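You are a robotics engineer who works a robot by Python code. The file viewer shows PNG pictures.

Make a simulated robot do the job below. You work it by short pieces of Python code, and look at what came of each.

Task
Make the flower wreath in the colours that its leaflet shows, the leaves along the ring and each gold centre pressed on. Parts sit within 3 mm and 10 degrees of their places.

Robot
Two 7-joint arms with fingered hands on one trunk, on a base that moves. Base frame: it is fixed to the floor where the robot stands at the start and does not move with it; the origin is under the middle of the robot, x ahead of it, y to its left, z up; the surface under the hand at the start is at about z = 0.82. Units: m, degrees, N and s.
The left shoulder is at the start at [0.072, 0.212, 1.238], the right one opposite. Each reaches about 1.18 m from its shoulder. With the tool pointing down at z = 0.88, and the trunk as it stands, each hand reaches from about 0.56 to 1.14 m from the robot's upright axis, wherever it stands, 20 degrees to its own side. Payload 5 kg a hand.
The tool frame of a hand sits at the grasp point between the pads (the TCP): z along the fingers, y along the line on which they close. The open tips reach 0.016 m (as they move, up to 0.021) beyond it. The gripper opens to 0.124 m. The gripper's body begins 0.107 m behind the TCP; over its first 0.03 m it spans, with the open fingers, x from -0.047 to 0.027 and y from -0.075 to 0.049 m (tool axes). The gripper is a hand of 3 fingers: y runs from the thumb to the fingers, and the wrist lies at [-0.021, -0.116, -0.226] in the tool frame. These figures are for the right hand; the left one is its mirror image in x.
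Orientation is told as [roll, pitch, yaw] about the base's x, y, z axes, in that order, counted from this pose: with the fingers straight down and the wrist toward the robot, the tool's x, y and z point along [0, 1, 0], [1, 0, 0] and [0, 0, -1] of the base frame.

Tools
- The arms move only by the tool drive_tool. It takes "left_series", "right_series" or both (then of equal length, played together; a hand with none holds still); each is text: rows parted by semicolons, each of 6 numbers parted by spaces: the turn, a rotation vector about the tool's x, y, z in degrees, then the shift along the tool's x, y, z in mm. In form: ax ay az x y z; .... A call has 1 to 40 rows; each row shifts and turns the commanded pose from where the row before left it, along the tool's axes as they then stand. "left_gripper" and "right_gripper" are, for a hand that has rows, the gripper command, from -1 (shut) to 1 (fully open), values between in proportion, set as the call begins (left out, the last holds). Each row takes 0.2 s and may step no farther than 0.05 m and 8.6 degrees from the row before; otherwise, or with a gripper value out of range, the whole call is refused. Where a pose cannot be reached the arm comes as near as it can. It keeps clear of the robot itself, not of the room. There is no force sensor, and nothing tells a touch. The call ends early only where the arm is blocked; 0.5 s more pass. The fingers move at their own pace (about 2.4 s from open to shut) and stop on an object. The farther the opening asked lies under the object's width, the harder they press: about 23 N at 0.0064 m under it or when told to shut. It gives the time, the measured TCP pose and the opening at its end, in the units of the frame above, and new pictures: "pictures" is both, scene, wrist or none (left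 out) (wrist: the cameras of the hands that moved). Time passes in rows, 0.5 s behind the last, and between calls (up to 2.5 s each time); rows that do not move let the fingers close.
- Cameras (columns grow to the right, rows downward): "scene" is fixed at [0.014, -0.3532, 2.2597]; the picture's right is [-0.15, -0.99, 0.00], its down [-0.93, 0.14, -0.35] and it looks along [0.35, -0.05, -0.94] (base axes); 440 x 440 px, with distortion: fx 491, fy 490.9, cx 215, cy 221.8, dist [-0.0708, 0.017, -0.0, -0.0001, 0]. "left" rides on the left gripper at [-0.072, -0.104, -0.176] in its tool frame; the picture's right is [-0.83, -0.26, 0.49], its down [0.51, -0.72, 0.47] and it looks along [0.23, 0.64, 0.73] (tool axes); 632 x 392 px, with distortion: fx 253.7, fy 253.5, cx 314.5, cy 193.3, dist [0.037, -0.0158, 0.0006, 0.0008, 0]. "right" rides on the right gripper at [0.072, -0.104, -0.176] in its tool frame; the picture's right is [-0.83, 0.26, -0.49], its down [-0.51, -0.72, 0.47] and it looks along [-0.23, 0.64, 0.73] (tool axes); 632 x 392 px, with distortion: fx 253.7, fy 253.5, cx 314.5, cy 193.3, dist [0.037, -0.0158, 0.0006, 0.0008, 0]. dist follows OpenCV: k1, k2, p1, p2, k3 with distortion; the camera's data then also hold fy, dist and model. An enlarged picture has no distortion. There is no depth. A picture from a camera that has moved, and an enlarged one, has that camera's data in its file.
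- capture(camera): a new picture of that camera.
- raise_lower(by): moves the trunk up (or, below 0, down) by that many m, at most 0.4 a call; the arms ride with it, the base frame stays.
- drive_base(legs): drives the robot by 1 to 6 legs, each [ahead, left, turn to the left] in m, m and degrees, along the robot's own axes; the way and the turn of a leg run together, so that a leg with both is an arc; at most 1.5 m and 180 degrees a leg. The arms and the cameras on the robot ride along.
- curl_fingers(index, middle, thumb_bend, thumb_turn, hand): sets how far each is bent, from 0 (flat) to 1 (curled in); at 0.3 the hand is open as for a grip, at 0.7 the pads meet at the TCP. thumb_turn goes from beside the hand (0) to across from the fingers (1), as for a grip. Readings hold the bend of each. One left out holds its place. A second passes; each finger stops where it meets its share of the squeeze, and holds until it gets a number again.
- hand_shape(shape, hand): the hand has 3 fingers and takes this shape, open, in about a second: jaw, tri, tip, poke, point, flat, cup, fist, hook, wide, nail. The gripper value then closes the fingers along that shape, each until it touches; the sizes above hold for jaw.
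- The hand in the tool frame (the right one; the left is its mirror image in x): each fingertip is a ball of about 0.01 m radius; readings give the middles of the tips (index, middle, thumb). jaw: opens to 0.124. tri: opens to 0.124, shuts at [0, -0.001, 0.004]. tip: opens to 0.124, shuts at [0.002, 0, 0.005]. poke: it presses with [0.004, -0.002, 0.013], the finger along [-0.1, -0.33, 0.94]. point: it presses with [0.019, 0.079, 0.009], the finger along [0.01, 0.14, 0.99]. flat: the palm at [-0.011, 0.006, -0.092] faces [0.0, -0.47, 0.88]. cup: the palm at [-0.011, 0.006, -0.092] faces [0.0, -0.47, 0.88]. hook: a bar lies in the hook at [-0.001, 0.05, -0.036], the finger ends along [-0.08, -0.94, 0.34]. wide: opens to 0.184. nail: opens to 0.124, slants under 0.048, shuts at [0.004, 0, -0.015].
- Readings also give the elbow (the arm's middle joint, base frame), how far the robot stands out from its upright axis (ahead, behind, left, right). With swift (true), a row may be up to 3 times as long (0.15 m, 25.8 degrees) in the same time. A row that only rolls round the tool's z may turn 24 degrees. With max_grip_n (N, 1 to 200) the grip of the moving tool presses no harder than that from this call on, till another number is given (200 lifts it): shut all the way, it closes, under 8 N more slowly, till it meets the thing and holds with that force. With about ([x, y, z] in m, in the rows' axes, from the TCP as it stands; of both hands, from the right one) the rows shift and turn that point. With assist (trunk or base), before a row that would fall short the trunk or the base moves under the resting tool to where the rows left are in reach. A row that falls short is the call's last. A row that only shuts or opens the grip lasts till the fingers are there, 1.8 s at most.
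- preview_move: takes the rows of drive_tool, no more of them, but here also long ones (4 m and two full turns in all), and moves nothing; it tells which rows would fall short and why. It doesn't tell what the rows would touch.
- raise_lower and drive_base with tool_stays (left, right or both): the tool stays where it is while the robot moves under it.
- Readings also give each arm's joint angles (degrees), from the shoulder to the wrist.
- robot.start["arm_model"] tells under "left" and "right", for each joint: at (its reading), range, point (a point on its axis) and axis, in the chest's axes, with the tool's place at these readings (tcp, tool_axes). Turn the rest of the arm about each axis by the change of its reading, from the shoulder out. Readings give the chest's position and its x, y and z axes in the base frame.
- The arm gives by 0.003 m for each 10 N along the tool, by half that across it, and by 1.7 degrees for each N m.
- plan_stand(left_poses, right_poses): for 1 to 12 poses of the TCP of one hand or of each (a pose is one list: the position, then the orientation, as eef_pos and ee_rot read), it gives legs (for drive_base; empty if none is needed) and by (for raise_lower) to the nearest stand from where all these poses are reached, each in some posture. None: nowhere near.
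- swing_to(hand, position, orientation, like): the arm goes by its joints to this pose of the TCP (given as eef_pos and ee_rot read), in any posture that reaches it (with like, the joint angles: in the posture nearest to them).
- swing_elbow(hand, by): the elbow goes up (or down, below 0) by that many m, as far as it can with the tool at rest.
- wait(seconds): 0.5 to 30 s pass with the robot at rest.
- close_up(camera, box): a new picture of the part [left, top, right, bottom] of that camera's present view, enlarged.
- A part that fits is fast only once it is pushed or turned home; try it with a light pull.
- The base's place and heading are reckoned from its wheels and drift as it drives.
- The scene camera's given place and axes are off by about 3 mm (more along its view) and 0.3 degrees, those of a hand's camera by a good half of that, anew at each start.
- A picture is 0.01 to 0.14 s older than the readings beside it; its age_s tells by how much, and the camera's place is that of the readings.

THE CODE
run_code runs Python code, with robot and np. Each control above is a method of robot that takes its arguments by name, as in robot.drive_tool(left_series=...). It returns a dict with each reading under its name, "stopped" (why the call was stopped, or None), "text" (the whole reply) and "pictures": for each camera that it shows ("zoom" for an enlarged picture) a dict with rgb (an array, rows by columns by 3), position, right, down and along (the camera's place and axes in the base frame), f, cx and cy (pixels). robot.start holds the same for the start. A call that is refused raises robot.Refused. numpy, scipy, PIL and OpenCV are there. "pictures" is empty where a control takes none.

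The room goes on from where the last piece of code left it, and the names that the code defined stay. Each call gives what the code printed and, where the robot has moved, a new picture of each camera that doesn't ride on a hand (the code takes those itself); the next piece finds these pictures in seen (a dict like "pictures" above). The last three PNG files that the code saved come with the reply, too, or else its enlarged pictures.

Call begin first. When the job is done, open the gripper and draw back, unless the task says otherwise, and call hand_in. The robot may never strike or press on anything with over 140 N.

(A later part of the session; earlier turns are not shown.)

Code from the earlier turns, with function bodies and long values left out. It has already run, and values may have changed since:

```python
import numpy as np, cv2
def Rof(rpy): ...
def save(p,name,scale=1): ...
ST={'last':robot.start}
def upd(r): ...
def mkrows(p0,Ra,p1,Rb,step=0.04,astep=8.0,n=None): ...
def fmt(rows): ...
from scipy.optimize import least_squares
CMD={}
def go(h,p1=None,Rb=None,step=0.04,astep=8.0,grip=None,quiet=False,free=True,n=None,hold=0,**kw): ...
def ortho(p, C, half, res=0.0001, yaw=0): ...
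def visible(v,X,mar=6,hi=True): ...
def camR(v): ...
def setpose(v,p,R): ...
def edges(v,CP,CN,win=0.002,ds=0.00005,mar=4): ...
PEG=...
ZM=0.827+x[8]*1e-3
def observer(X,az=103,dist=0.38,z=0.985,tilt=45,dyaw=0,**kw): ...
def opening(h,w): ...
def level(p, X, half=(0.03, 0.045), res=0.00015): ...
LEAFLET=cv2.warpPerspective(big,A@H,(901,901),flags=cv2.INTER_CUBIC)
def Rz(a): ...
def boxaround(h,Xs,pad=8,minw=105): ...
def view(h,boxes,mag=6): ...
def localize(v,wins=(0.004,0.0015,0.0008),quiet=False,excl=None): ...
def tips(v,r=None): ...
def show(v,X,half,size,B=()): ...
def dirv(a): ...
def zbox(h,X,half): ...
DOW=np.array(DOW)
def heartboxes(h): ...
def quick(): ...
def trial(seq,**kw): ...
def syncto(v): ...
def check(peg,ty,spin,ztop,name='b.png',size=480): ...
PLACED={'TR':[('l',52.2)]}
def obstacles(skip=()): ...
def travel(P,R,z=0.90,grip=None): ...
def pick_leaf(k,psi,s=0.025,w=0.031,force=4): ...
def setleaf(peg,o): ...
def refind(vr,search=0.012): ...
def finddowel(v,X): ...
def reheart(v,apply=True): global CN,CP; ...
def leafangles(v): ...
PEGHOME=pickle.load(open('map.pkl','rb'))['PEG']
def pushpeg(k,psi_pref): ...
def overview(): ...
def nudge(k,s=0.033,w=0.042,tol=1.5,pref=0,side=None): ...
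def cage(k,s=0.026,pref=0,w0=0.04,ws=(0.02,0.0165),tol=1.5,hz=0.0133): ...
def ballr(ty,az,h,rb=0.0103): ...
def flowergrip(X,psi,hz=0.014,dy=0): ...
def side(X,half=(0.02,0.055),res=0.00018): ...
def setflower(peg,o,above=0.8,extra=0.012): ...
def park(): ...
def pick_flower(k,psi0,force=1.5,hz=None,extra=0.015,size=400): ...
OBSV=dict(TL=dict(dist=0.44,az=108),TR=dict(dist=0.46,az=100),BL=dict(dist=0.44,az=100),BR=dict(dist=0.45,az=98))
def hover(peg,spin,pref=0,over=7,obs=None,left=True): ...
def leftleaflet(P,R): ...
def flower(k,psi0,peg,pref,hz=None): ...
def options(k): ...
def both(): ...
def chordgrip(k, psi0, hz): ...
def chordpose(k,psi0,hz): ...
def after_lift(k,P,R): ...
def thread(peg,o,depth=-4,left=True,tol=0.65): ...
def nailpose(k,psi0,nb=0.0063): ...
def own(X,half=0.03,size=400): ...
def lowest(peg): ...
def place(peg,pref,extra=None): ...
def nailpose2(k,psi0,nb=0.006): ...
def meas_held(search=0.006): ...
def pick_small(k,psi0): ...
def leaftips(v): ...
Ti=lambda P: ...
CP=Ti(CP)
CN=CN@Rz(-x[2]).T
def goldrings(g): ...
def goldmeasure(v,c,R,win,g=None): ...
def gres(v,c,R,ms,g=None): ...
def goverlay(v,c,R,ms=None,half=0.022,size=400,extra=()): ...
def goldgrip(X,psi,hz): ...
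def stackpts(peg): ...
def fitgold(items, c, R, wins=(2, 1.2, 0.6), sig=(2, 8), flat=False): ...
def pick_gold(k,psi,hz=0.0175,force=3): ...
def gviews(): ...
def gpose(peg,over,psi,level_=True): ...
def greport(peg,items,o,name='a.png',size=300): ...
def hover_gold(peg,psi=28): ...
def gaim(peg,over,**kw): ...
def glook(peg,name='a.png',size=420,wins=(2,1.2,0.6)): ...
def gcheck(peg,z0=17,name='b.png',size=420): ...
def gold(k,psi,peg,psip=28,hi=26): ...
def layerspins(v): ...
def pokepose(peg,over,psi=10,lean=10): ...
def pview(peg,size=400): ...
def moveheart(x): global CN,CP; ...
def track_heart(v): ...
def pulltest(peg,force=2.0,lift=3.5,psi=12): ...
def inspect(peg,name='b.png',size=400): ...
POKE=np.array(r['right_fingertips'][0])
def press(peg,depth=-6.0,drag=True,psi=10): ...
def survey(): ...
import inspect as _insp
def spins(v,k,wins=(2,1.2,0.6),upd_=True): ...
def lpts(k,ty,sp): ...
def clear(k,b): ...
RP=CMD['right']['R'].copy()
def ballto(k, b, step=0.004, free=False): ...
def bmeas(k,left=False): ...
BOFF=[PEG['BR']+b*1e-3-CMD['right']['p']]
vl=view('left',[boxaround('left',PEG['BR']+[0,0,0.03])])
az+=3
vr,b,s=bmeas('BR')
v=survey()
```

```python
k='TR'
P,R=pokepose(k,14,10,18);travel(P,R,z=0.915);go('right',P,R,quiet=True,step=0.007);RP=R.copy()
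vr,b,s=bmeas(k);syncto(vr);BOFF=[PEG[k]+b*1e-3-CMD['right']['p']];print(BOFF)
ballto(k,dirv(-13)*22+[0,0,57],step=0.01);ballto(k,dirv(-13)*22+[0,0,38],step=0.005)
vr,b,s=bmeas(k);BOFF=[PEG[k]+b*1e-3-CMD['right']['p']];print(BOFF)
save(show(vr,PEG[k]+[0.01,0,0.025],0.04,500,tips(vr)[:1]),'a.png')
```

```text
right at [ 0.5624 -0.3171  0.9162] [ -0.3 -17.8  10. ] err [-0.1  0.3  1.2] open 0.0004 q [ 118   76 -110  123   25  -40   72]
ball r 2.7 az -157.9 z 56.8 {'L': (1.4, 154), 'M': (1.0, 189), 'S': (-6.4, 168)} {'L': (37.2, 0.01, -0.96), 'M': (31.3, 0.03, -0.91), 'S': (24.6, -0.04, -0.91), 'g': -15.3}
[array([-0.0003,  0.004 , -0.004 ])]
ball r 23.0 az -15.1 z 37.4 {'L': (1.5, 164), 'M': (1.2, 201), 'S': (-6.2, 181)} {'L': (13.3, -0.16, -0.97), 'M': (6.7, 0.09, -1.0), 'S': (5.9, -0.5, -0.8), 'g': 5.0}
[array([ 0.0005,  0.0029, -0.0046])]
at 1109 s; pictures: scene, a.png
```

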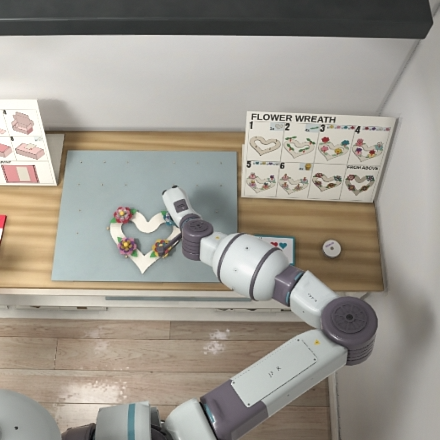

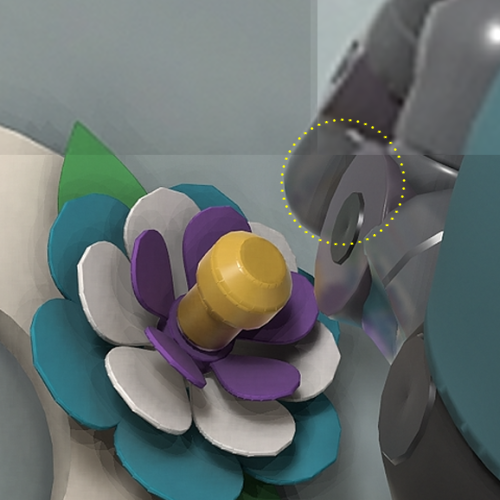

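```python
ballto(k,dirv(-13)*21.3+[0,0,31.8],step=0.002);vr,b,s=bmeas(k)
az=-13
for it in range(7):
    if s['S'][0]>-3.2: break
    az+=3;ballto(k,dirv(az)*21.3+[0,0,31.8],step=0.001);vr,b,s=bmeas(k)
ballto(k,dirv(az-2)*23+[0,0,35],step=0.001);ballto(k,dirv(az-2)*24+[0,0,58],step=0.008);vr,b,s=bmeas(k)
v=survey(); leaftips(v)
for kk in PEG: print(kk,spins(v,kk,wins=(3,2,1.2,0.6)))
C=np.mean([PEG[kk] for kk in PEG],axis=0)
save(ortho(v,C+[0,0,0.003],0.14,0.0003),'a.png')
```

```text
ball r 21.1 az -14.2 z 32.9 {'L': (1.4, 153), 'M': (1.1, 181), 'S': (-6.3, 137)} {'L': (9.4, -0.12, -0.96), 'M': (2.3, 0.08, -0.99), 'S': (1.5, -0.54, -0.76), 'g': 3.1}
ball r 21.4 az -10.3 z 32.5 {'L': (1.4, 152), 'M': (1.1, 179), 'S': (-6.3, 146)} {'L': (9.2, 0.16, -0.96), 'M': (1.9, -0.01, -0.99), 'S': (1.4, 0.56, -0.74), 'g': 3.4}
ball r 20.6 az -7.4 z 32.2 {'L': (1.4, 150), 'M': (1.0, 174), 'S': (-6.6, 107)} {'L': (8.9, 0.11, -0.95), 'M': (1.8, -0.08, -0.98), 'S': (0.3, 0.51, -0.78), 'g': 2.6}
ball r 20.5 az -4.6 z 32.4 {'L': (1.3, 154), 'M': (1.0, 166), 'S': (-6.3, 137)} {'L': (9.0, 0.09, -0.95), 'M': (2.1, -0.1, -0.98), 'S': (0.1, 0.52, -0.79), 'g': 2.5}
ball r 20.6 az -1.5 z 32.4 {'L': (1.4, 144), 'M': (1.0, 172), 'S': (-6.1, 155)} {'L': (8.9, 0.08, -0.94), 'M': (2.2, -0.11, -0.98), 'S': (-0.3, 0.47, -0.8), 'g': 2.6}
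ball r 20.7 az 1.3 z 32.4 {'L': (1.1, 139), 'M': (1.0, 171), 'S': (-6.3, 127)} {'L': (8.7, 0.08, -0.96), 'M': (2.3, -0.13, -0.98), 'S': (-0.6, 0.4, -0.82), 'g': 2.7}
ball r 20.9 az 4.3 z 32.4 {'L': (1.2, 137), 'M': (1.1, 160), 'S': (-6.1, 155)} {'L': (8.6, 0.07, -0.96), 'M': (2.5, -0.17, -0.98), 'S': (-0.8, 0.31, -0.83), 'g': 2.9}
ball r 21.2 az 7.0 z 32.5 {'L': (1.2, 132), 'M': (1.1, 148), 'S': (-6.2, 117)} {'L': (8.5, 0.06, -0.95), 'M': (2.7, -0.18, -0.98), 'S': (-0.8, 0.27, -0.83), 'g': 3.2}
ball r 23.4 az 7.1 z 58.4 {'L': (1.4, 176), 'M': (1.1, 201), 'S': (-6.3, 189)} {'L': (33.3, 0.07, -0.99), 'M': (28.3, -0.13, -0.99), 'S': (24.0, 0.19, -0.97), 'g': 5.4}
right at [ 0.55   -0.3208  0.9298] [-0.1 -0.1 14.9] err [ 0.  -0.8 -0.2] open 0.0004 q [ 127   71 -112  117   62  -47   43]
ring moved [0.55 1.95 0.08] 187
loc right 187 shift [-0.25  0.05 -0.67  0.06 -0.19 -0.03] res 0.034 px
{'TL': array([ 2.6, -2.4]), 'TR': array([-3.8, -1.2]), 'BL': array([2.3, 1.9]), 'BR': array([-2. ,  2.7])}
leaf errors {'TL': (np.float64(0.3), 47), 'TR': (np.float64(1.1), 43), 'BL': (np.float64(-0.2), 43), 'BR': (np.float64(-1.0), 48)}
TL {'L': (-1.4, 176, -43.4), 'M': (-1.3, 208, 46.7), 'S': (-4.3, 184, -46.1)}
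TR {'L': (1.0, 171, 19.0), 'M': (1.0, 204, -11.0), 'S': (-6.6, 178, 95.6)}
BL {'L': (-1.1, 183, 16.9), 'M': (-0.2, 228, -12.2), 'S': (4.9, 200, 35.1)}
BR {'L': (0.1, 188, 18.1), 'M': (-3.1, 233, 44.8), 'S': (2.4, 200, 32.6)}
at 1120 s; pictures: scene, a.png
```

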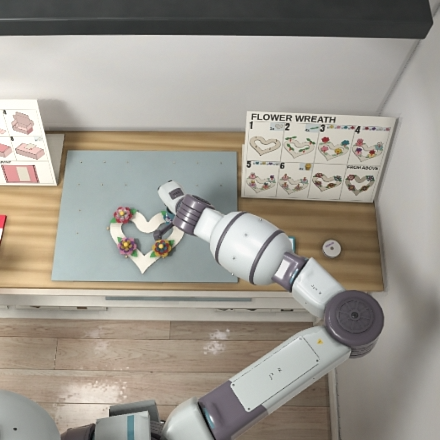

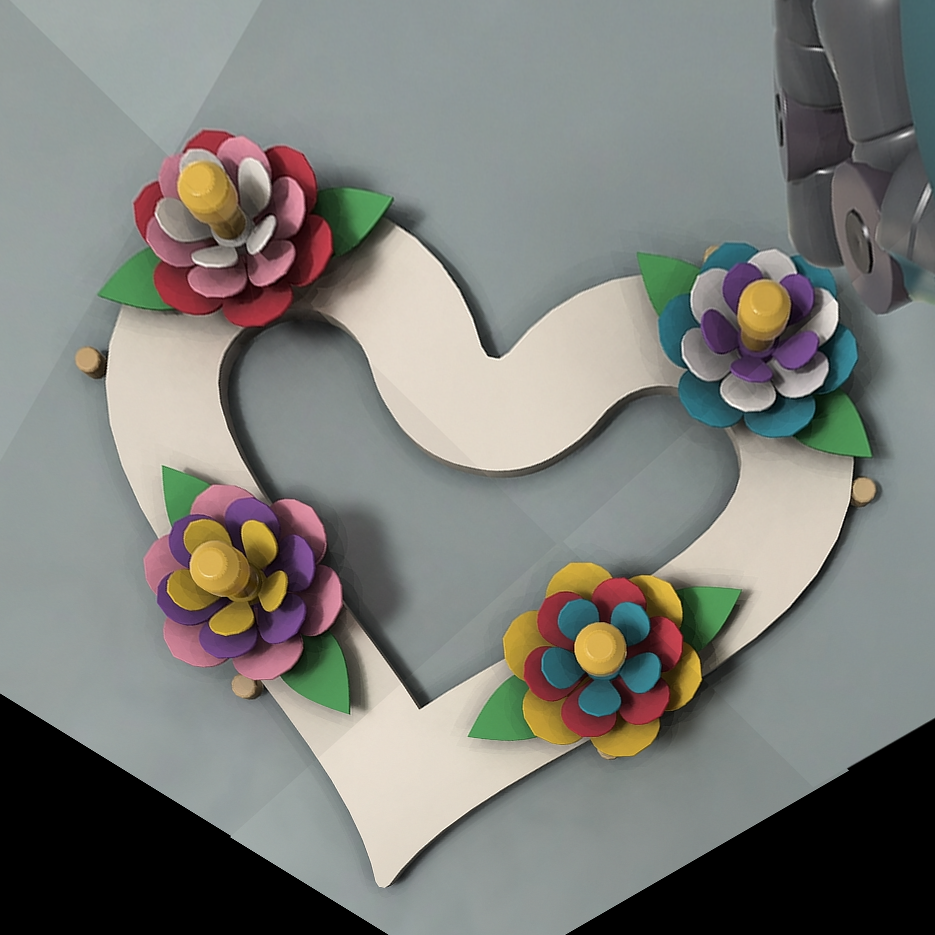

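```python
k='TR'
P,R=pokepose(k,14,10,18);P=P+dirv(-13)*0.022;travel(P,R,z=0.915);go('right',P,R,quiet=True,step=0.007)
vr,b,s=bmeas(k);syncto(vr);BOFF=[PEG[k]+b*1e-3-CMD['right']['p']]
ballto(k,dirv(-13)*21+[0,0,37],step=0.005);vr,b,s=bmeas(k);BOFF=[PEG[k]+b*1e-3-CMD['right']['p']]
zc=31.6;ballto(k,dirv(-13)*20.6+[0,0,zc],step=0.002);vr,b,s=bmeas(k)
az=-13
for it in range(8):
    if s['S'][0]>-3.2: break
    zc-=np.clip(b[2]-30.9,-0.5,0.7)*0.8
    az+=2.5;ballto(k,dirv(az)*20.6+[0,0,zc],step=0.001);vr,b,s=bmeas(k)
ballto(k,dirv(az-2)*23+[0,0,35],step=0.001);ballto(k,dirv(az-2)*24+[0,0,58],step=0.008);vr,b,s=bmeas(k)
v=survey(); leaftips(v)
for kk in PEG: print(kk,spins(v,kk,wins=(3,2,1.2,0.6)))
save(ortho(v,C+[0,0,0.003],0.14,0.0003),'a.png')
```

```text
right at [ 0.5859 -0.3198  0.9153] [  0.  -17.8   9.8] err [1.3 0.6 0.3] open 0.0004 q [ 117   73 -110  120   26  -38   72]
ball r 22.2 az -11.6 z 58.1 {'L': (1.5, 176), 'M': (1.2, 202), 'S': (-6.2, 190)} {'L': (33.9, -0.13, -0.98), 'M': (27.4, 0.0, -1.0), 'S': (24.7, 0.26, -0.96), 'g': 4.2}
ball r 19.2 az -15.5 z 37.1 {'L': (1.4, 152), 'M': (1.1, 189), 'S': (-6.3, 160)} {'L': (13.8, -0.09, -0.95), 'M': (6.8, 0.08, -0.97), 'S': (4.1, -0.46, -0.88), 'g': 1.2}
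ball r 21.0 az -12.7 z 31.2 {'L': (1.4, 149), 'M': (1.0, 167), 'S': (-6.2, 137)} {'L': (7.9, -0.13, -0.96), 'M': (0.6, 0.05, -0.98), 'S': (0.5, -0.61, -0.69), 'g': 3.0}
ball r 20.8 az -9.7 z 31.4 {'L': (1.4, 154), 'M': (1.0, 174), 'S': (-6.3, 118)} {'L': (8.2, 0.14, -0.96), 'M': (0.9, -0.03, -0.98), 'S': (0.3, 0.59, -0.72), 'g': 2.8}
ball r 21.3 az -8.7 z 31.0 {'L': (1.3, 151), 'M': (0.8, 171), 'S': (-6.6, 144)} {'L': (7.7, 0.13, -0.96), 'M': (0.5, -0.07, -0.99), 'S': (0.0, 0.57, -0.7), 'g': 3.3}
ball r 21.2 az -5.7 z 30.2 {'L': (1.1, 143), 'M': (1.6, 161), 'S': (-4.9, 143)} {'L': (6.7, 0.11, -0.95), 'M': (-0.3, -0.11, -0.98), 'S': (-0.8, 0.57, -0.67), 'g': 3.2}
ball r 21.4 az 0.1 z 31.4 {'L': (1.2, 141), 'M': (1.1, 154), 'S': (-5.8, 134)} {'L': (7.6, 0.07, -0.95), 'M': (1.1, -0.12, -0.99), 'S': (-0.8, 0.47, -0.74), 'g': 3.4}
ball r 21.4 az 0.2 z 30.3 {'L': (1.3, 141), 'M': (1.2, 159), 'S': (-1.3, 133)} {'L': (6.6, 0.07, -0.94), 'M': (0.1, -0.11, -0.99), 'S': (-0.9, 0.49, -0.69), 'g': 3.4}
ball r 25.7 az -1.9 z 57.5 {'L': (1.4, 178), 'M': (1.3, 202), 'S': (-1.0, 189)} {'L': (32.6, 0.12, -0.99), 'M': (27.0, -0.1, -0.99), 'S': (24.7, 0.25, -0.94), 'g': 7.7}
right at [ 0.5516 -0.3195  0.9296] [-0.2 -0.1 15.1] err [ 1.6  0.5 -0.4] open 0.0004 q [ 132   71 -117  117   62  -46   44]
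ring moved [-0.4  -0.94 -0.17] 186
loc right 186 shift [-0.25  0.03 -0.44  0.04 -0.17 -0.02] res 0.039 px
{'TL': array([ 2.4, -3.5]), 'TR': array([-4.4, -2.2]), 'BL': array([2.1, 1.1]), 'BR': array([-2.5,  2. ])}
leaf errors {'TL': (np.float64(0.4), 47), 'TR': (np.float64(1.1), 43), 'BL': (np.float64(-0.2), 43), 'BR': (np.float64(-1.1), 48)}
TL {'L': (-1.4, 176, -43.6), 'M': (-1.4, 211, 46.5), 'S': (-4.3, 187, -46.3)}
TR {'L': (1.0, 181, 18.8), 'M': (1.2, 209, -11.0), 'S': (-1.4, 172, 100.6)}
BL {'L': (-1.2, 186, 16.6), 'M': (-0.2, 229, -12.3), 'S': (4.9, 200, 34.9)}
BR {'L': (0.1, 186, 18.0), 'M': (-3.2, 233, 44.7), 'S': (2.3, 200, 32.4)}
at 1132 s; pictures: scene, a.png
```

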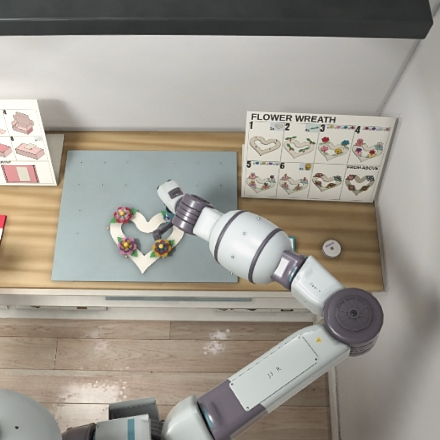

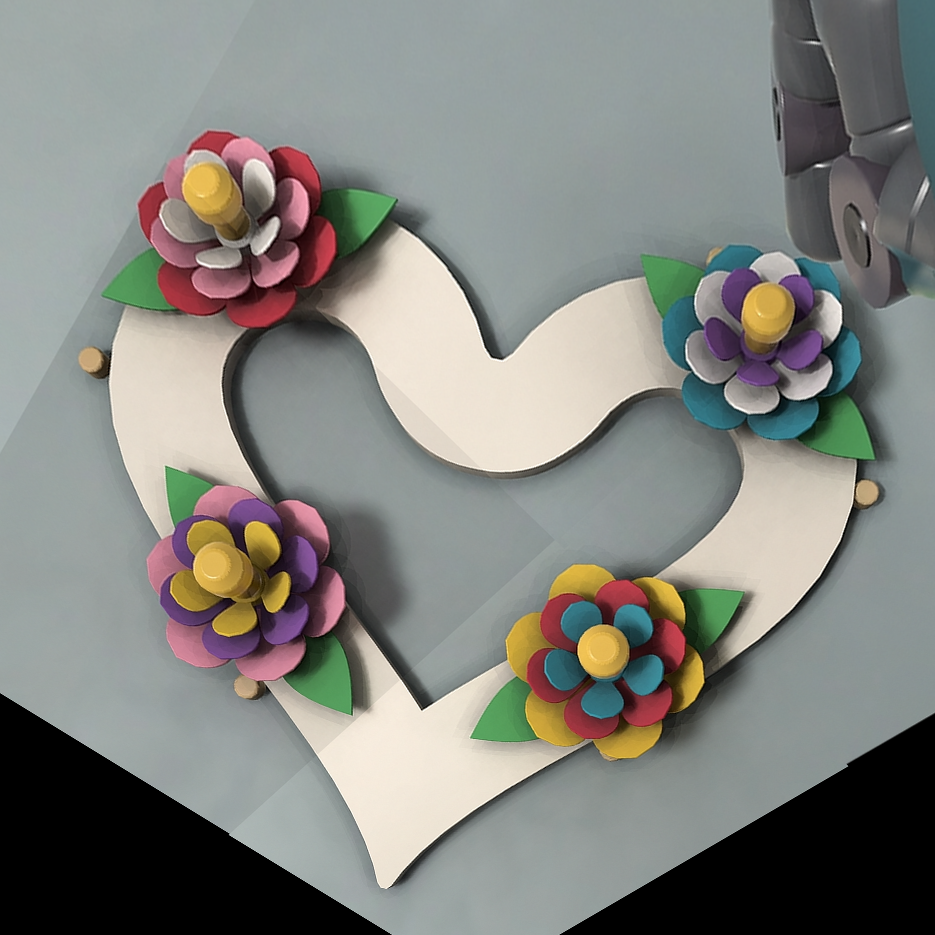

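```python
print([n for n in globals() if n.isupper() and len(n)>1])
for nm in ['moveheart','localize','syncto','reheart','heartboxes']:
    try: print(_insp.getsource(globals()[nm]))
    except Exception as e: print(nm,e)
def ringoff():
    A=np.array([PEG[k][:2] for k in PEG]);H=np.array([PEGHOME[k][:2] for k in PEG]);a=A-A.mean(0);h=H-H.mean(0)
    ang=np.degrees(np.arctan2((h[:,0]*a[:,1]-h[:,1]*a[:,0]).sum(),(h*a).sum()));return ((A.mean(0)-H.mean(0))*1000).round(1),round(float(ang),2)
print(ringoff())
```

```text
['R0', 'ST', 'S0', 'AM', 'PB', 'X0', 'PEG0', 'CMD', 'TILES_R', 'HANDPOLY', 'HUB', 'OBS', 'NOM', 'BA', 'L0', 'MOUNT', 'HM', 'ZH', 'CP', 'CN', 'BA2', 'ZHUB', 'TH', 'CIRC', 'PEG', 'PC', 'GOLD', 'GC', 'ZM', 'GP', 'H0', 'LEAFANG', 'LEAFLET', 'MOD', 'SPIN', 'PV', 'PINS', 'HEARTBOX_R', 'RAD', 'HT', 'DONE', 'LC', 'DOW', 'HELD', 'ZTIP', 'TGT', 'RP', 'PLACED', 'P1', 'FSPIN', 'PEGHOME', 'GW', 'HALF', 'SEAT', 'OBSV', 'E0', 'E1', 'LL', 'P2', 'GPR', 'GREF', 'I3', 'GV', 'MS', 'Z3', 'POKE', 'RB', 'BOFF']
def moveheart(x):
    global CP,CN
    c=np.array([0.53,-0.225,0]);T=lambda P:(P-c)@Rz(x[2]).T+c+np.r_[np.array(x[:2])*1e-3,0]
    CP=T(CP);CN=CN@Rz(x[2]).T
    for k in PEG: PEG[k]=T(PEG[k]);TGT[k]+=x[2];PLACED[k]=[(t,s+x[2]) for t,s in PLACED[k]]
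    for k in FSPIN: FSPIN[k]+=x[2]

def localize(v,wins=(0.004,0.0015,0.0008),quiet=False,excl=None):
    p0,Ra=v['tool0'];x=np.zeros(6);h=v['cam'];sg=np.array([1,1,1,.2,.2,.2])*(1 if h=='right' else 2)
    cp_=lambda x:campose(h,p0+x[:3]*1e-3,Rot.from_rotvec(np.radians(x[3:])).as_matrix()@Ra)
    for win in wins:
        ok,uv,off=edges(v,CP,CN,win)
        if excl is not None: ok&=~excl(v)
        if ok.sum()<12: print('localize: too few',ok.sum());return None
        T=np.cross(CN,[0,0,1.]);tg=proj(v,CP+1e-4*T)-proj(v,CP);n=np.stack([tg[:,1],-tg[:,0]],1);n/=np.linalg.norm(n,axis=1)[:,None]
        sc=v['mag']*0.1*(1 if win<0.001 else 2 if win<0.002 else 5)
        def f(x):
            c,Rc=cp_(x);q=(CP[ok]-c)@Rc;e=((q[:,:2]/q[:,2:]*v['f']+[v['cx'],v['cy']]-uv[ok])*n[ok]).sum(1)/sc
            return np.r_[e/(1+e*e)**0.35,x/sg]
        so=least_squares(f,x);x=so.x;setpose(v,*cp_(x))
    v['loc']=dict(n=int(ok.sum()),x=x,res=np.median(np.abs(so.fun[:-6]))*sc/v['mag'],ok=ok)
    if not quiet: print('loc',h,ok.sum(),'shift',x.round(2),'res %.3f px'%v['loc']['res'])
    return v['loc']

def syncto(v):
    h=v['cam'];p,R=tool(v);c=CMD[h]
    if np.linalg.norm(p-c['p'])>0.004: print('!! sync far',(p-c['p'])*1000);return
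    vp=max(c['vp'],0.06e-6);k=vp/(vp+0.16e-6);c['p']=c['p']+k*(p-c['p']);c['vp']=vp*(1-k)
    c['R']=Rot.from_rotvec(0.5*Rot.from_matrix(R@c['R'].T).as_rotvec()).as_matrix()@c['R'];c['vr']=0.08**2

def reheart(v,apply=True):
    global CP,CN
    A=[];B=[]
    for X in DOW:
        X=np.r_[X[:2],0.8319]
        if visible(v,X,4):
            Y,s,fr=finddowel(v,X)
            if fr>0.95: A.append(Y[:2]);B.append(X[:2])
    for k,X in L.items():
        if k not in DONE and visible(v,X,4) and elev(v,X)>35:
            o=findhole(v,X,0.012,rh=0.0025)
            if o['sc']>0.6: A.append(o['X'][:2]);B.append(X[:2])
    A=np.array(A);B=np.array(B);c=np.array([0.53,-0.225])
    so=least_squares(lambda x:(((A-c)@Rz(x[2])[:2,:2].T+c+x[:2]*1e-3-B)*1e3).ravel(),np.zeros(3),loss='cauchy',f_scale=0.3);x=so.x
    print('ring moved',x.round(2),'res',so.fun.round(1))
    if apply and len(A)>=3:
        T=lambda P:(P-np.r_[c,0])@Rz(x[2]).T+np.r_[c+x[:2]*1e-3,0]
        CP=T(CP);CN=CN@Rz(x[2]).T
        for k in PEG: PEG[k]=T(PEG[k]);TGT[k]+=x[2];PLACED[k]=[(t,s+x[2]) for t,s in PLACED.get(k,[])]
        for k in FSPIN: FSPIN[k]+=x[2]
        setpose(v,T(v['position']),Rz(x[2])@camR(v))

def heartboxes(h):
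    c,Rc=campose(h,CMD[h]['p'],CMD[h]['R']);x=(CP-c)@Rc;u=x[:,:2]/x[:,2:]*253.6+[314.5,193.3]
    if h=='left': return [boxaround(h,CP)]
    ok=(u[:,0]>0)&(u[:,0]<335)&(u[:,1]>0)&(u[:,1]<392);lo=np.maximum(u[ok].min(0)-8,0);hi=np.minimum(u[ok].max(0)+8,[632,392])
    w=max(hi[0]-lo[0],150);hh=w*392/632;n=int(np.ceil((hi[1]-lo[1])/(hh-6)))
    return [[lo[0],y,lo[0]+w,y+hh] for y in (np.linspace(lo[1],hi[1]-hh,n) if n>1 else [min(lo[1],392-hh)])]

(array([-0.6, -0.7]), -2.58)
at 1132 s; pictures: none, as the robot has not moved
```

```python
print(np.round(DOW,4))
for X in DOW:
    X=np.r_[X[:2],0.8319]
    if visible(v,X,4):
        Y,s_,fr=finddowel(v,X);d=np.linalg.norm(CP[:,:2]-X[:2],axis=1);print(X[:2].round(4),'seen off',((Y-X)[:2]*1000).round(1),round(float(fr),2),'dist to outline',round(d.min()*1000,1))
i=CP[:,0].argmin();print('point',CP[i])
sel=np.where(CP[:,0]<0.44)[0]
for j in sel: print(j,CP[j,:2].round(4),CN[j,:2].round(2))
```

```text
[[ 0.6186 -0.1744  0.8319]
 [ 0.5975 -0.3008  0.8319]
 [ 0.5664 -0.1089  0.8318]
 [ 0.5266 -0.3459  0.8328]
 [ 0.4671 -0.1567  0.8318]
 [ 0.4482 -0.2681  0.8319]]
[ 0.6186 -0.1744] seen off [-6.   1.8] 1.0 dist to outline 3.7
[ 0.5975 -0.3008] seen off [-12. -12.] 1.0 dist to outline 8.3
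[ 0.5664 -0.1089] seen off [ 0.1 -0.2] 1.0 dist to outline 7.4
[ 0.4671 -0.1567] seen off [ 5.2 -7.6] 1.0 dist to outline 5.3
[ 0.4482 -0.2681] seen off [ 0.4 -5.8] 1.0 dist to outline 4.6
point [ 0.408  -0.2023  0.8332]
66 [ 0.4383 -0.1835] [-0.54  0.84]
67 [ 0.4353 -0.1852] [-0.5   0.87]
68 [ 0.4325 -0.1868] [-0.49  0.87]
69 [ 0.4296 -0.1884] [-0.46  0.89]
70 [ 0.4264 -0.19  ] [-0.43  0.9 ]
71 [ 0.4233 -0.1915] [-0.43  0.9 ]
72 [ 0.4203 -0.1929] [-0.38  0.92]
73 [ 0.417  -0.1941] [-0.37  0.93]
74 [ 0.4137 -0.1952] [-0.35  0.94]
75 [ 0.4105 -0.1961] [-0.19  0.98]
76 [ 0.408  -0.2023] [-0.67 -0.74]
77 [ 0.411  -0.2047] [-0.65 -0.76]
78 [ 0.4138 -0.2074] [-0.69 -0.72]
79 [ 0.4166 -0.2101] [-0.69 -0.72]
80 [ 0.4187 -0.2125] [-0.78 -0.63]
81 [ 0.4212 -0.2154] [-0.77 -0.63]
82 [ 0.4237 -0.2186] [-0.8 -0.6]
83 [ 0.4261 -0.2219] [-0.8  -0.61]
84 [ 0.4281 -0.2247] [-0.78 -0.62]
85 [ 0.4299 -0.2273] [-0.83 -0.55]
86 [ 0.4316 -0.2299] [-0.82 -0.57]
87 [ 0.4335 -0.2329] [-0.84 -0.55]
88 [ 0.4356 -0.2361] [-0.88 -0.48]
89 [ 0.4371 -0.2389] [-0.87 -0.49]
90 [ 0.4387 -0.2417] [-0.86 -0.52]
at 1132 s; pictures: none, as the robot has not moved
```

```python
_,RP=pokepose('BR',14,10,18)
Bw=np.r_[CP[73,:2]+CN[73,:2]*0.014,0.885]
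P=Bw-RP@POKE;print(P)
c=CMD['right'];rows=mkrows(c['p'],c['R'],[P[0],P[1],0.915],RP,0.04,8,None)+mkrows(np.array([P[0],P[1],0.915]),RP,np.array([P[0],P[1]-0.012,0.843]),RP,0.04,8,None)
print(robot.preview_move(right_series=fmt(rows))['text'][:900])
```

```text
[ 0.4105 -0.1861  0.8883]
right hand would fall short: row 5 (row 5: joint 4 at its end (1 is at the shoulder); short by 0.02 m and 2.0 degrees; another posture of the arm reaches the last pose; with assist the robot looks for a place from which the rows are in reach)
right fingertips at the last pose, as now bent (base frame): [[0.412, -0.194, 0.84], [0.392, -0.215, 0.897], [0.39, -0.194, 0.89]]
at 1132 s; pictures: scene
```

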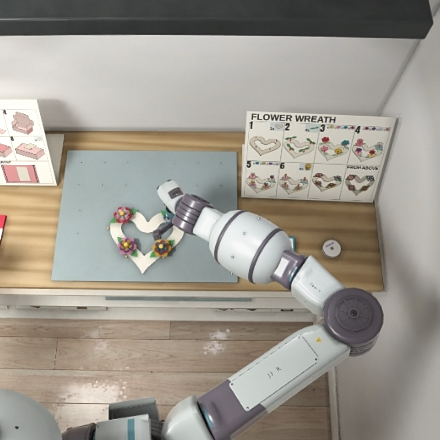

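```python
for psi,lean in((25,18),(25,12),(35,14),(20,8)):
    _,R=pokepose('BR',14,psi,lean);P=Bw-R@POKE
    c=CMD['right'];A=np.array([P[0],P[1],0.905]);rows=mkrows(c['p'],c['R'],A,R,0.04,8,None)+mkrows(A,R,np.array([P[0],P[1]-0.012,0.843]),R,0.04,8,None)
    print(psi,lean,robot.preview_move(right_series=fmt(rows))['text'][:420])
```

```text
25 18 every row is in reach
right fingertips at the last pose, as now bent (base frame): [[0.412, -0.194, 0.84], [0.398, -0.219, 0.897], [0.391, -0.2, 0.89]]
25 12 every row is in reach
right fingertips at the last pose, as now bent (base frame): [[0.412, -0.194, 0.84], [0.403, -0.217, 0.899], [0.396, -0.197, 0.892]]
35 14 every row is in reach
right fingertips at the last pose, as now bent (base frame): [[0.412, -0.194, 0.84], [0.406, -0.219, 0.898], [0.395, -0.201, 0.891]]
20 8 every row is in reach
right fingertips at the last pose, as now bent (base frame): [[0.412, -0.194, 0.84], [0.405, -0.215, 0.9], [0.399, -0.195, 0.893]]
at 1132 s; pictures: scene
```

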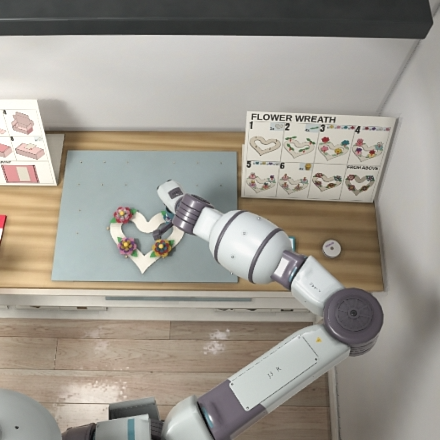

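```python
_,RP=pokepose('BR',14,25,18);P=Bw-RP@POKE
travel(P,RP,z=0.905);observer(PEG['BR'],quiet=True,**OBSV['BR'])
go('right',P+[0,0,-0.033],RP,step=0.008,quiet=True)
E=CP[73].copy();EN=CN[73].copy()
def pmeas():
    vr=view('right',heartboxes('right'));localize(vr);B=tips(vr)[0]
    print('ball out %.1f along %.1f, over the mat %.1f'%((B-CP[73])@CN[73]*1e3,(B-CP[73])@np.cross(CN[73],[0,0,1.])*1e3,(B[2]-ZM)*1e3));return vr,B
vr,B=pmeas();syncto(vr)
X=np.r_[Bw[:2],0.84];vl=view('left',[zbox('left',X,0.06)])
save(np.hstack([show(vr,X,0.05,500,tips(vr)[:1]),cv2.resize(level(vl,X+[0,0,0.01],(0.04,0.04),0.00016),(500,500))]),'a.png');print(ST['last']['right_joint angles'])
```

```text
right at [ 0.4116 -0.1869  0.9049] [ -0.2 -17.9  24.9] err [-0.3 -0.6 -0.1] open 0.0004 q [ 113   76 -113  142   12  -45   75]
elbow [0.1387, 0.4607, 0.8828]
loc right 18 shift [-0.74 -0.22  0.13 -0.05  0.05  0.01] res 0.018 px
ball out 13.3 along -1.3, over the mat 24.2
[105.6, 73.5, -113.3, 138.8, 2.5, -43.5, 80.4]
at 1137 s; pictures: scene, a.png
```

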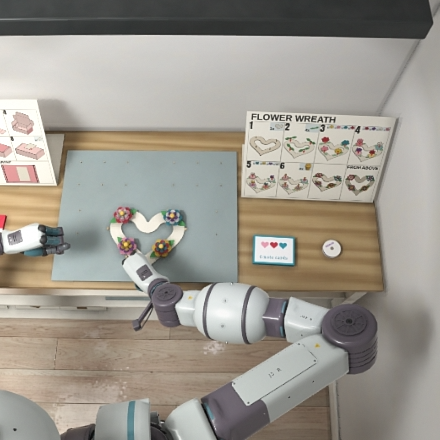

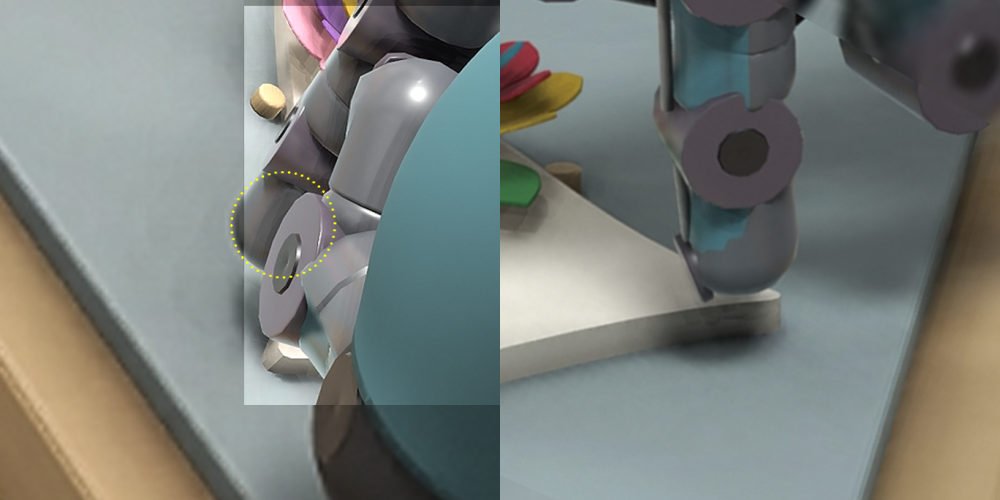

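```python
LB=heartboxes('left')
vl0=view('left',LB);localize(vl0);LP=(vl0['position'].copy(),camR(vl0).copy())
def ringfit(x0):
    w=view('left',LB);setpose(w,*LP);c=np.array([0.53,-0.225,0]);x=np.array(x0,float)
    for win in(0.003,0.002,0.001):
        P=(CP-c)@Rz(x[2]).T+c+np.r_[x[:2]*1e-3,0];N=CN@Rz(x[2]).T;ok,uv,off=edges(w,P,N,win)
        if ok.sum()<15: break
        E=(P+off[:,None]*N)[ok];x=least_squares(lambda y:(((CP[ok]-c)@Rz(y[2]).T+c+np.r_[y[:2]*1e-3,0]-E)*N[ok]).sum(1)*1e3,x,loss='cauchy',f_scale=win*300).x
    return x,int(ok.sum()),w
x,n,w=ringfit([0,0,0]);print(x.round(2),n)
go('right',CMD['right']['p']+[0,0,-0.0113],step=0.002,free=False,quiet=True)
go('right',CMD['right']['p']-EN*0.004,step=0.002,free=False,quiet=True)
x,n,w=ringfit(x);print(x.round(2),n,ST['last']['right_fingertips'][0])
ims=[cv2.resize(level(view('left',[zbox('left',X,0.06)]),X+[0,0,0.005],(0.03,0.04),0.00016),(500,375))]
D=np.array([-0.25,-0.97,0])
for it in range(9):
    go('right',CMD['right']['p']+D*0.001,step=0.001,free=False,quiet=True)
    x,n,w=ringfit(x);print(x.round(2),n,ST['last']['right_fingertips'][0])
    if x[2]>2.1: break
ims.append(cv2.resize(level(view('left',[zbox('left',X,0.06)]),X+[0,0,0.005],(0.03,0.04),0.00016),(500,375)))
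save(np.hstack(ims),'a.png')
```

```text
loc left 119 shift [-0.59 -1.01 -1.79  0.14  0.15 -0.21] res 0.020 px
[ 0.01 -0.    0.01] 140
[ 0.07  0.25 -0.01] 134 [0.0039, 0.0007, 0.004]
[ 0.22 -0.17  0.19] 135 [0.0039, 0.0007, 0.004]
[ 0.39 -0.41  0.39] 135 [0.0039, 0.0007, 0.004]
[ 0.69 -0.51  1.08] 133 [0.005, 0.0, 0.0032]
[ 0.93 -0.23  1.42] 141 [0.0047, 0.0016, 0.0041]
[ 0.9  -0.47  1.43] 129 [0.0041, -0.0009, 0.004]
[ 1.52 -0.7   2.04] 139 [0.0041, -0.0009, 0.004]
[ 1.53 -0.93  2.16] 139 [0.005, -0.0004, 0.0036]
at 1145 s; pictures: scene, a.png
```

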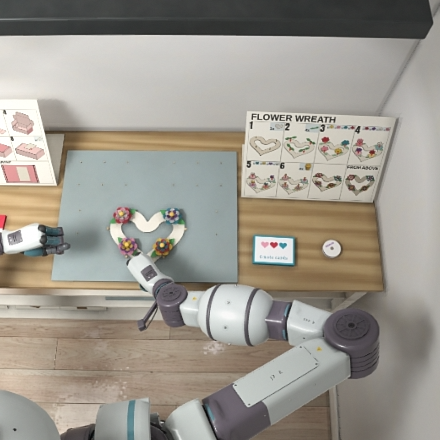

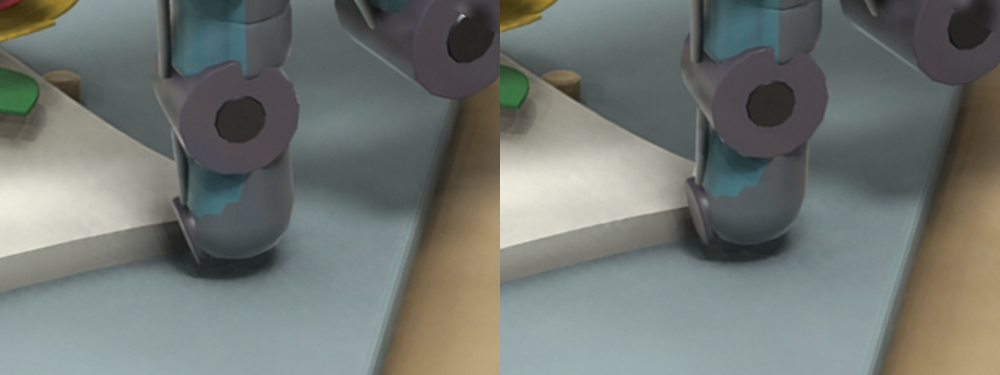

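```python
go('right',CMD['right']['p']-D*0.005,step=0.0015,free=False,quiet=True)
x,n,w=ringfit(x);print(x.round(2),n)
go('right',CMD['right']['p']+[0,0,0.012],step=0.004,quiet=True);moveheart(x)
p=CMD['right']['p'];go('right',[p[0],p[1],0.905],step=0.015,quiet=True)
v=survey(); leaftips(v);print(ringoff())
for kk in PEG: print(kk,spins(v,kk,wins=(3,2,1.2,0.6)))
for Xd in DOW:
    Xd=np.r_[Xd[:2],0.8319];d=np.linalg.norm(CP[:,:2]-Xd[:2],axis=1)
    if visible(v,Xd,4):
        Y,s_,fr=finddowel(v,Xd);print(Xd[:2].round(4),'seen off',((Y-Xd)[:2]*1000).round(1),round(float(fr),2),'dist to outline',round(d.min()*1000,1))
save(ortho(v,C+[0,0,0.0],0.14,0.0003),'a.png')
```

```text
[ 1.54 -0.29  2.18] 127
right at [ 0.5509 -0.3232  0.9304] [ 0.2  0.1 14.8] err [ 0.9 -3.2  0.4] open 0.0004 q [ 130   71 -115  117   63  -46   43]
ring moved [0.7  0.7  0.21] 186
loc right 186 shift [ 0.02 -0.42 -0.12  0.19  0.    0.01] res 0.034 px
{'TL': array([ 1.9, -0.4]), 'TR': array([ 1.4, -0.3]), 'BL': array([ 1.9, -0.1]), 'BR': array([1.5, 0. ])}
leaf errors {'TL': (np.float64(0.3), 48), 'TR': (np.float64(0.6), 45), 'BL': (np.float64(-0.7), 31), 'BR': (np.float64(-1.3), 48)}
(array([ 1.7, -0.2]), -0.19)
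TL {'L': (-1.5, 175, -41.2), 'M': (-1.3, 210, 48.9), 'S': (-4.3, 186, -43.8)}
TR {'L': (0.6, 162, 20.8), 'M': (0.7, 200, -9.1), 'S': (-1.9, 175, 102.5)}
BL {'L': (-1.5, 187, 18.7), 'M': (-0.4, 228, -10.2), 'S': (4.7, 200, 37.1)}
BR {'L': (-0.1, 186, 20.1), 'M': (-3.6, 233, 46.7), 'S': (2.5, 200, 34.9)}
[ 0.6186 -0.1744] seen off [-5.5  5.4] 1.0 dist to outline 3.7
[ 0.5975 -0.3008] seen off [-12.   -8.5] 1.0 dist to outline 3.7
[ 0.5664 -0.1089] seen off [0.4 1.2] 1.0 dist to outline 5.8
[ 0.4671 -0.1567] seen off [ 5.2 -9.6] 1.0 dist to outline 6.8
[ 0.4482 -0.2681] seen off [ 5.1 -8.4] 1.0 dist to outline 6.6
at 1152 s; pictures: scene, a.png
```

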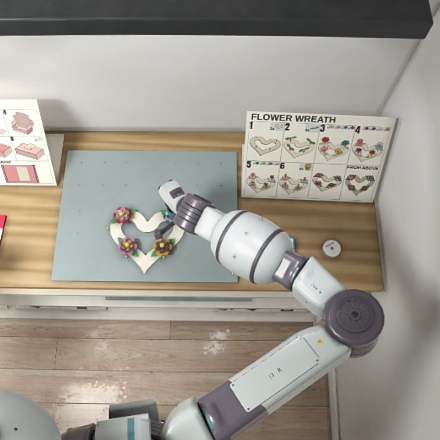

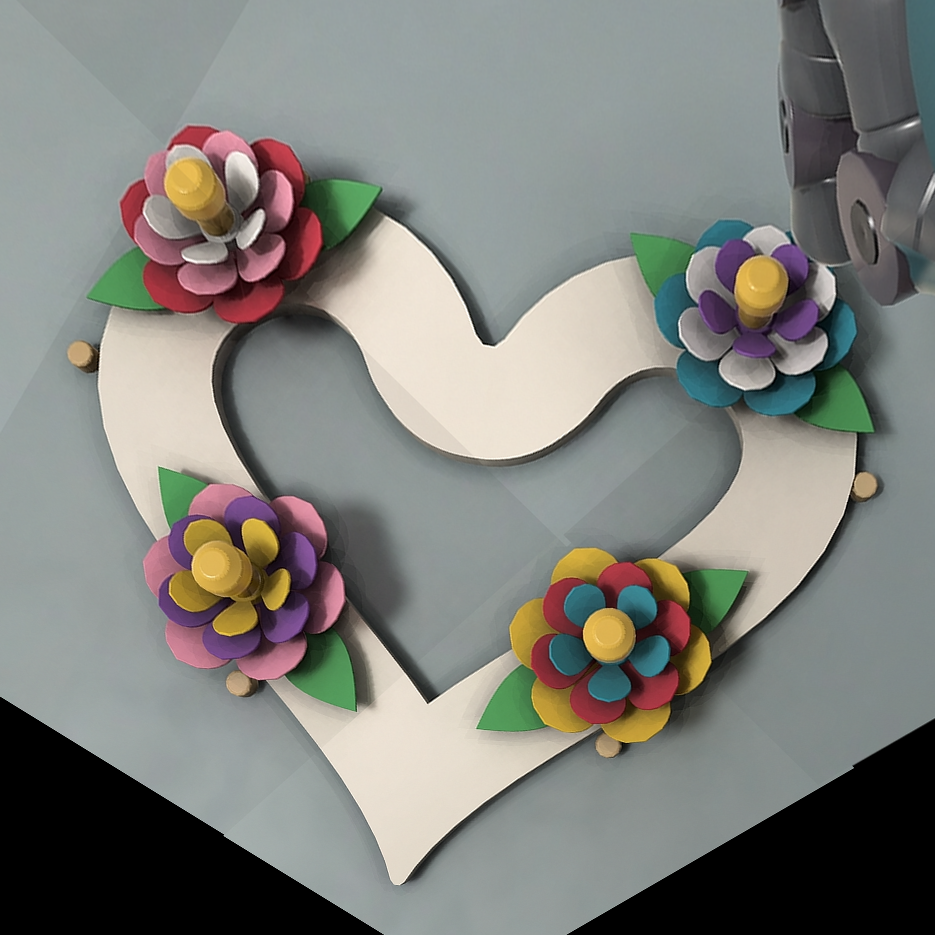

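```python
print(type(LEAFLET), getattr(LEAFLET,'shape',None) if not isinstance(LEAFLET,dict) else LEAFLET.keys())
r=robot.close_up(camera='scene',box=[240,105,400,210]);z=r['pictures']['zoom']['rgb'];print(z.shape)
save(cv2.resize(z,None,fx=2,fy=2,interpolation=cv2.INTER_CUBIC),'a.png')
r=robot.capture(camera='right');save(cv2.resize(r['pictures']['right']['rgb'],None,fx=1.5,fy=1.5),'b.png')
print(LEAFLET if isinstance(LEAFLET,dict) and len(str(LEAFLET))<1500 else '')
```

```text
<class 'numpy.ndarray'> (901, 901, 3)
(440, 440, 3)
at 1152 s; pictures: a.png, b.png
```

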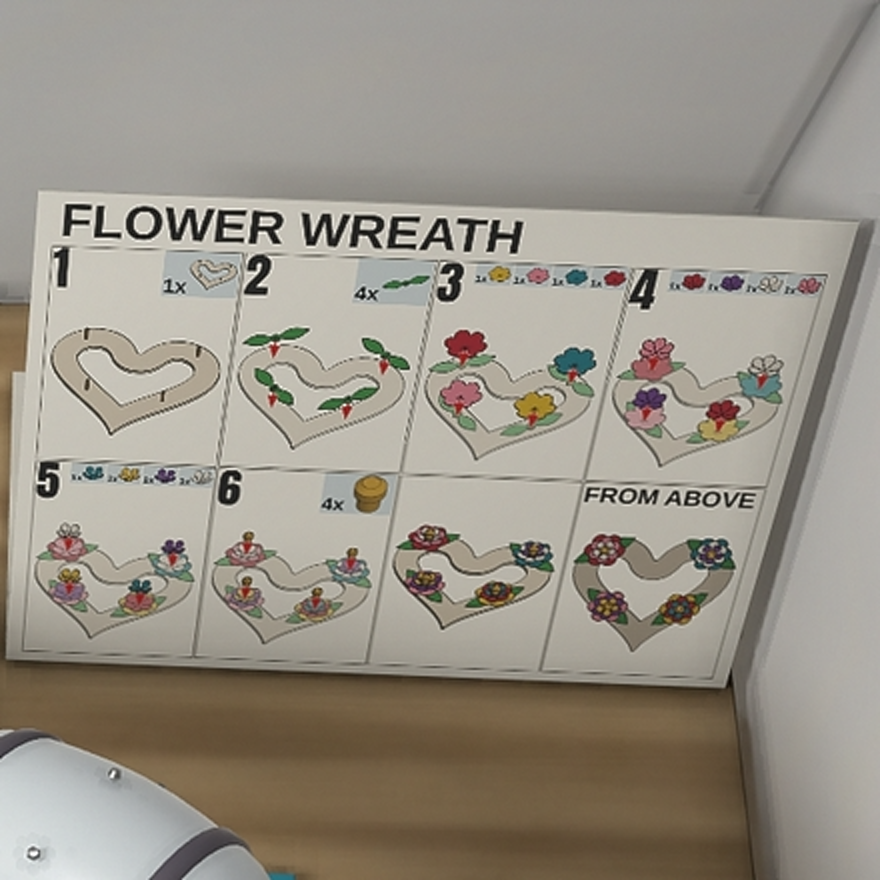

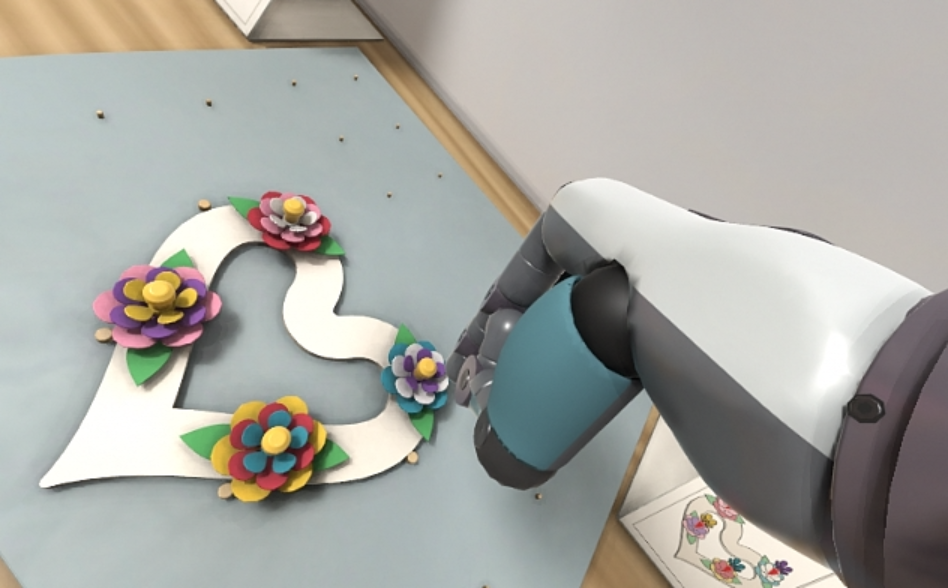

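```python
r=upd(robot.hand_shape(shape='nail',hand='right'))
go('right',grip=opening('right',0.03),hold=5,quiet=True)
o=inspect('TR',name='a.png')
o=inspect('BR',name='b.png')
p=CMD['right']['p'];go('right',[p[0],p[1],0.95],step=0.015,quiet=True);park()
r=upd(robot.hand_shape(shape='jaw',hand='right'));go('right',grip=1,hold=3)
print(ST['last']['left_eef_pos'],ST['last']['left_opening'],ST['last']['left_fingertips'])
```

```text
right at [ 0.5763 -0.3383  0.9043] [-0.1 -0.3 12.4] err [ 0.4  0.6 -0.7] open 0.0305 q [ 128   69 -117  112   60  -43   46]
elbow [0.2008, 0.4098, 0.8957]
TR base [ 0.33  0.02 16.63] top [-0.13 -0.17 34.62] gap over the seat 0.63 tilt 1.6 [36, 41] [0.05, 0.06]
right at [ 0.4797 -0.2974  0.9056] [-0.1  0.  12. ] err [-2.7  0.8  0.6] open 0.0305 q [ 129   75 -118  128   50  -50   57]
elbow [0.1397, 0.4615, 0.8827]
BR base [-0.1  -0.13 16.7 ] top [ 0.25 -0.06 34.69] gap over the seat 0.70 tilt 1.1 [37, 38] [0.08, 0.05]
right at [ 0.4828 -0.2978  0.9504] [ 0.1  0.3 12. ] err [ 0.9 -0.2  0.4] open 0.1161 q [ 131   76 -114  129   57  -54   53]
[0.4691, 0.2402, 0.9738] 0.0 [[-0.0095, -0.0057, -0.0698], [0.0144, -0.0086, -0.0697], [-0.0247, 0.021, -0.0232]]
at 1172 s; pictures: scene, a.png, b.png
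```

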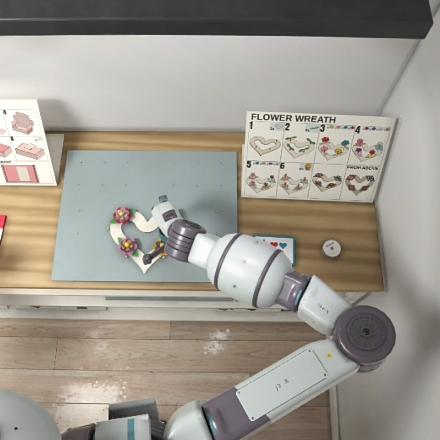

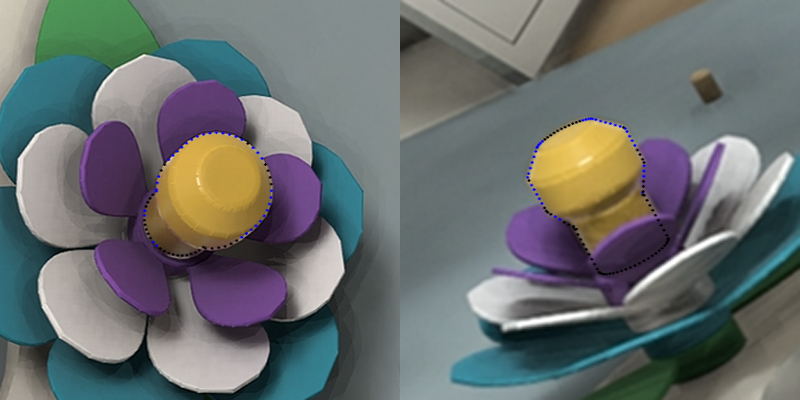

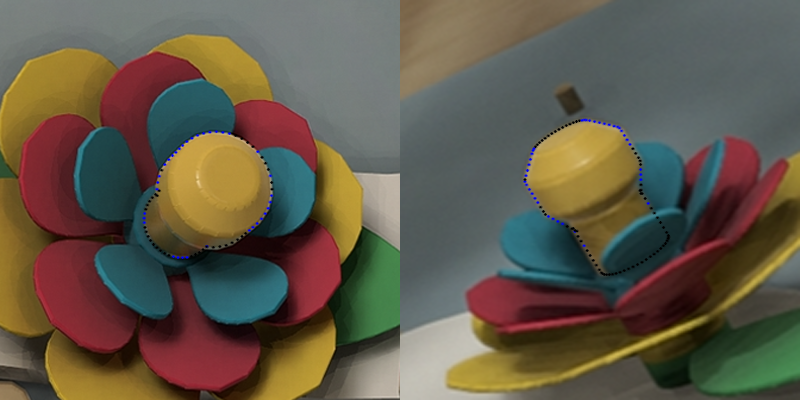

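```python
print(ST['last']['right_elbow'])
go('left',CMD['left']['p']+[0,0,0.04],step=0.02,quiet=True)
r=upd(robot.hand_shape(shape='jaw',hand='left'));go('left',grip=1,hold=3)
A=np.array([0.50,-0.39,1.02]);c=CMD['right'];R=Rof([0,0,10])
t=robot.preview_move(right_series=fmt(mkrows(c['p'],c['R'],A,R,0.03,8,None)))['text'];print(t[:300])
if t.startswith('every row'):
    go('right',A,R,step=0.03);print(ST['last']['right_elbow'])
robot.wait(seconds=2)
z=robot.close_up(camera='scene',box=[90,185,210,290])['pictures']['zoom']['rgb'];save(cv2.resize(z,None,fx=1.6,fy=1.6,interpolation=cv2.INTER_CUBIC),'a.png')
s0=robot.start['pictures']['scene']['rgb'];s1=robot.capture(camera='scene')['pictures']['scene']['rgb']
save(cv2.resize(np.hstack([s0,s1]),None,fx=1.5,fy=1.5,interpolation=cv2.INTER_CUBIC),'b.png')
```

```text
[0.0841, -0.6657, 1.2592]
left at [0.4699 0.2403 1.0127] [ -0.  -44.9 -77.3] err [ 0.1  0.2 -1.7] open 0.1172 q [ 39  53  -5 110 128 -63 -64]
every row is in reach
right fingertips at the last pose, as now bent (base frame): [[0.564, -0.37, 1.015], [0.574, -0.394, 1.016], [0.429, -0.403, 1.019]]
right at [ 0.5007 -0.3903  1.0201] [ 0.1  0.1 10.1] err [ 0.7 -0.3  0.1] open 0.1161 q [ 135   83 -108  122   71  -57   35]
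[0.0233, -0.6813, 1.2578]
at 1181 s; pictures: scene, a.png, b.png
```

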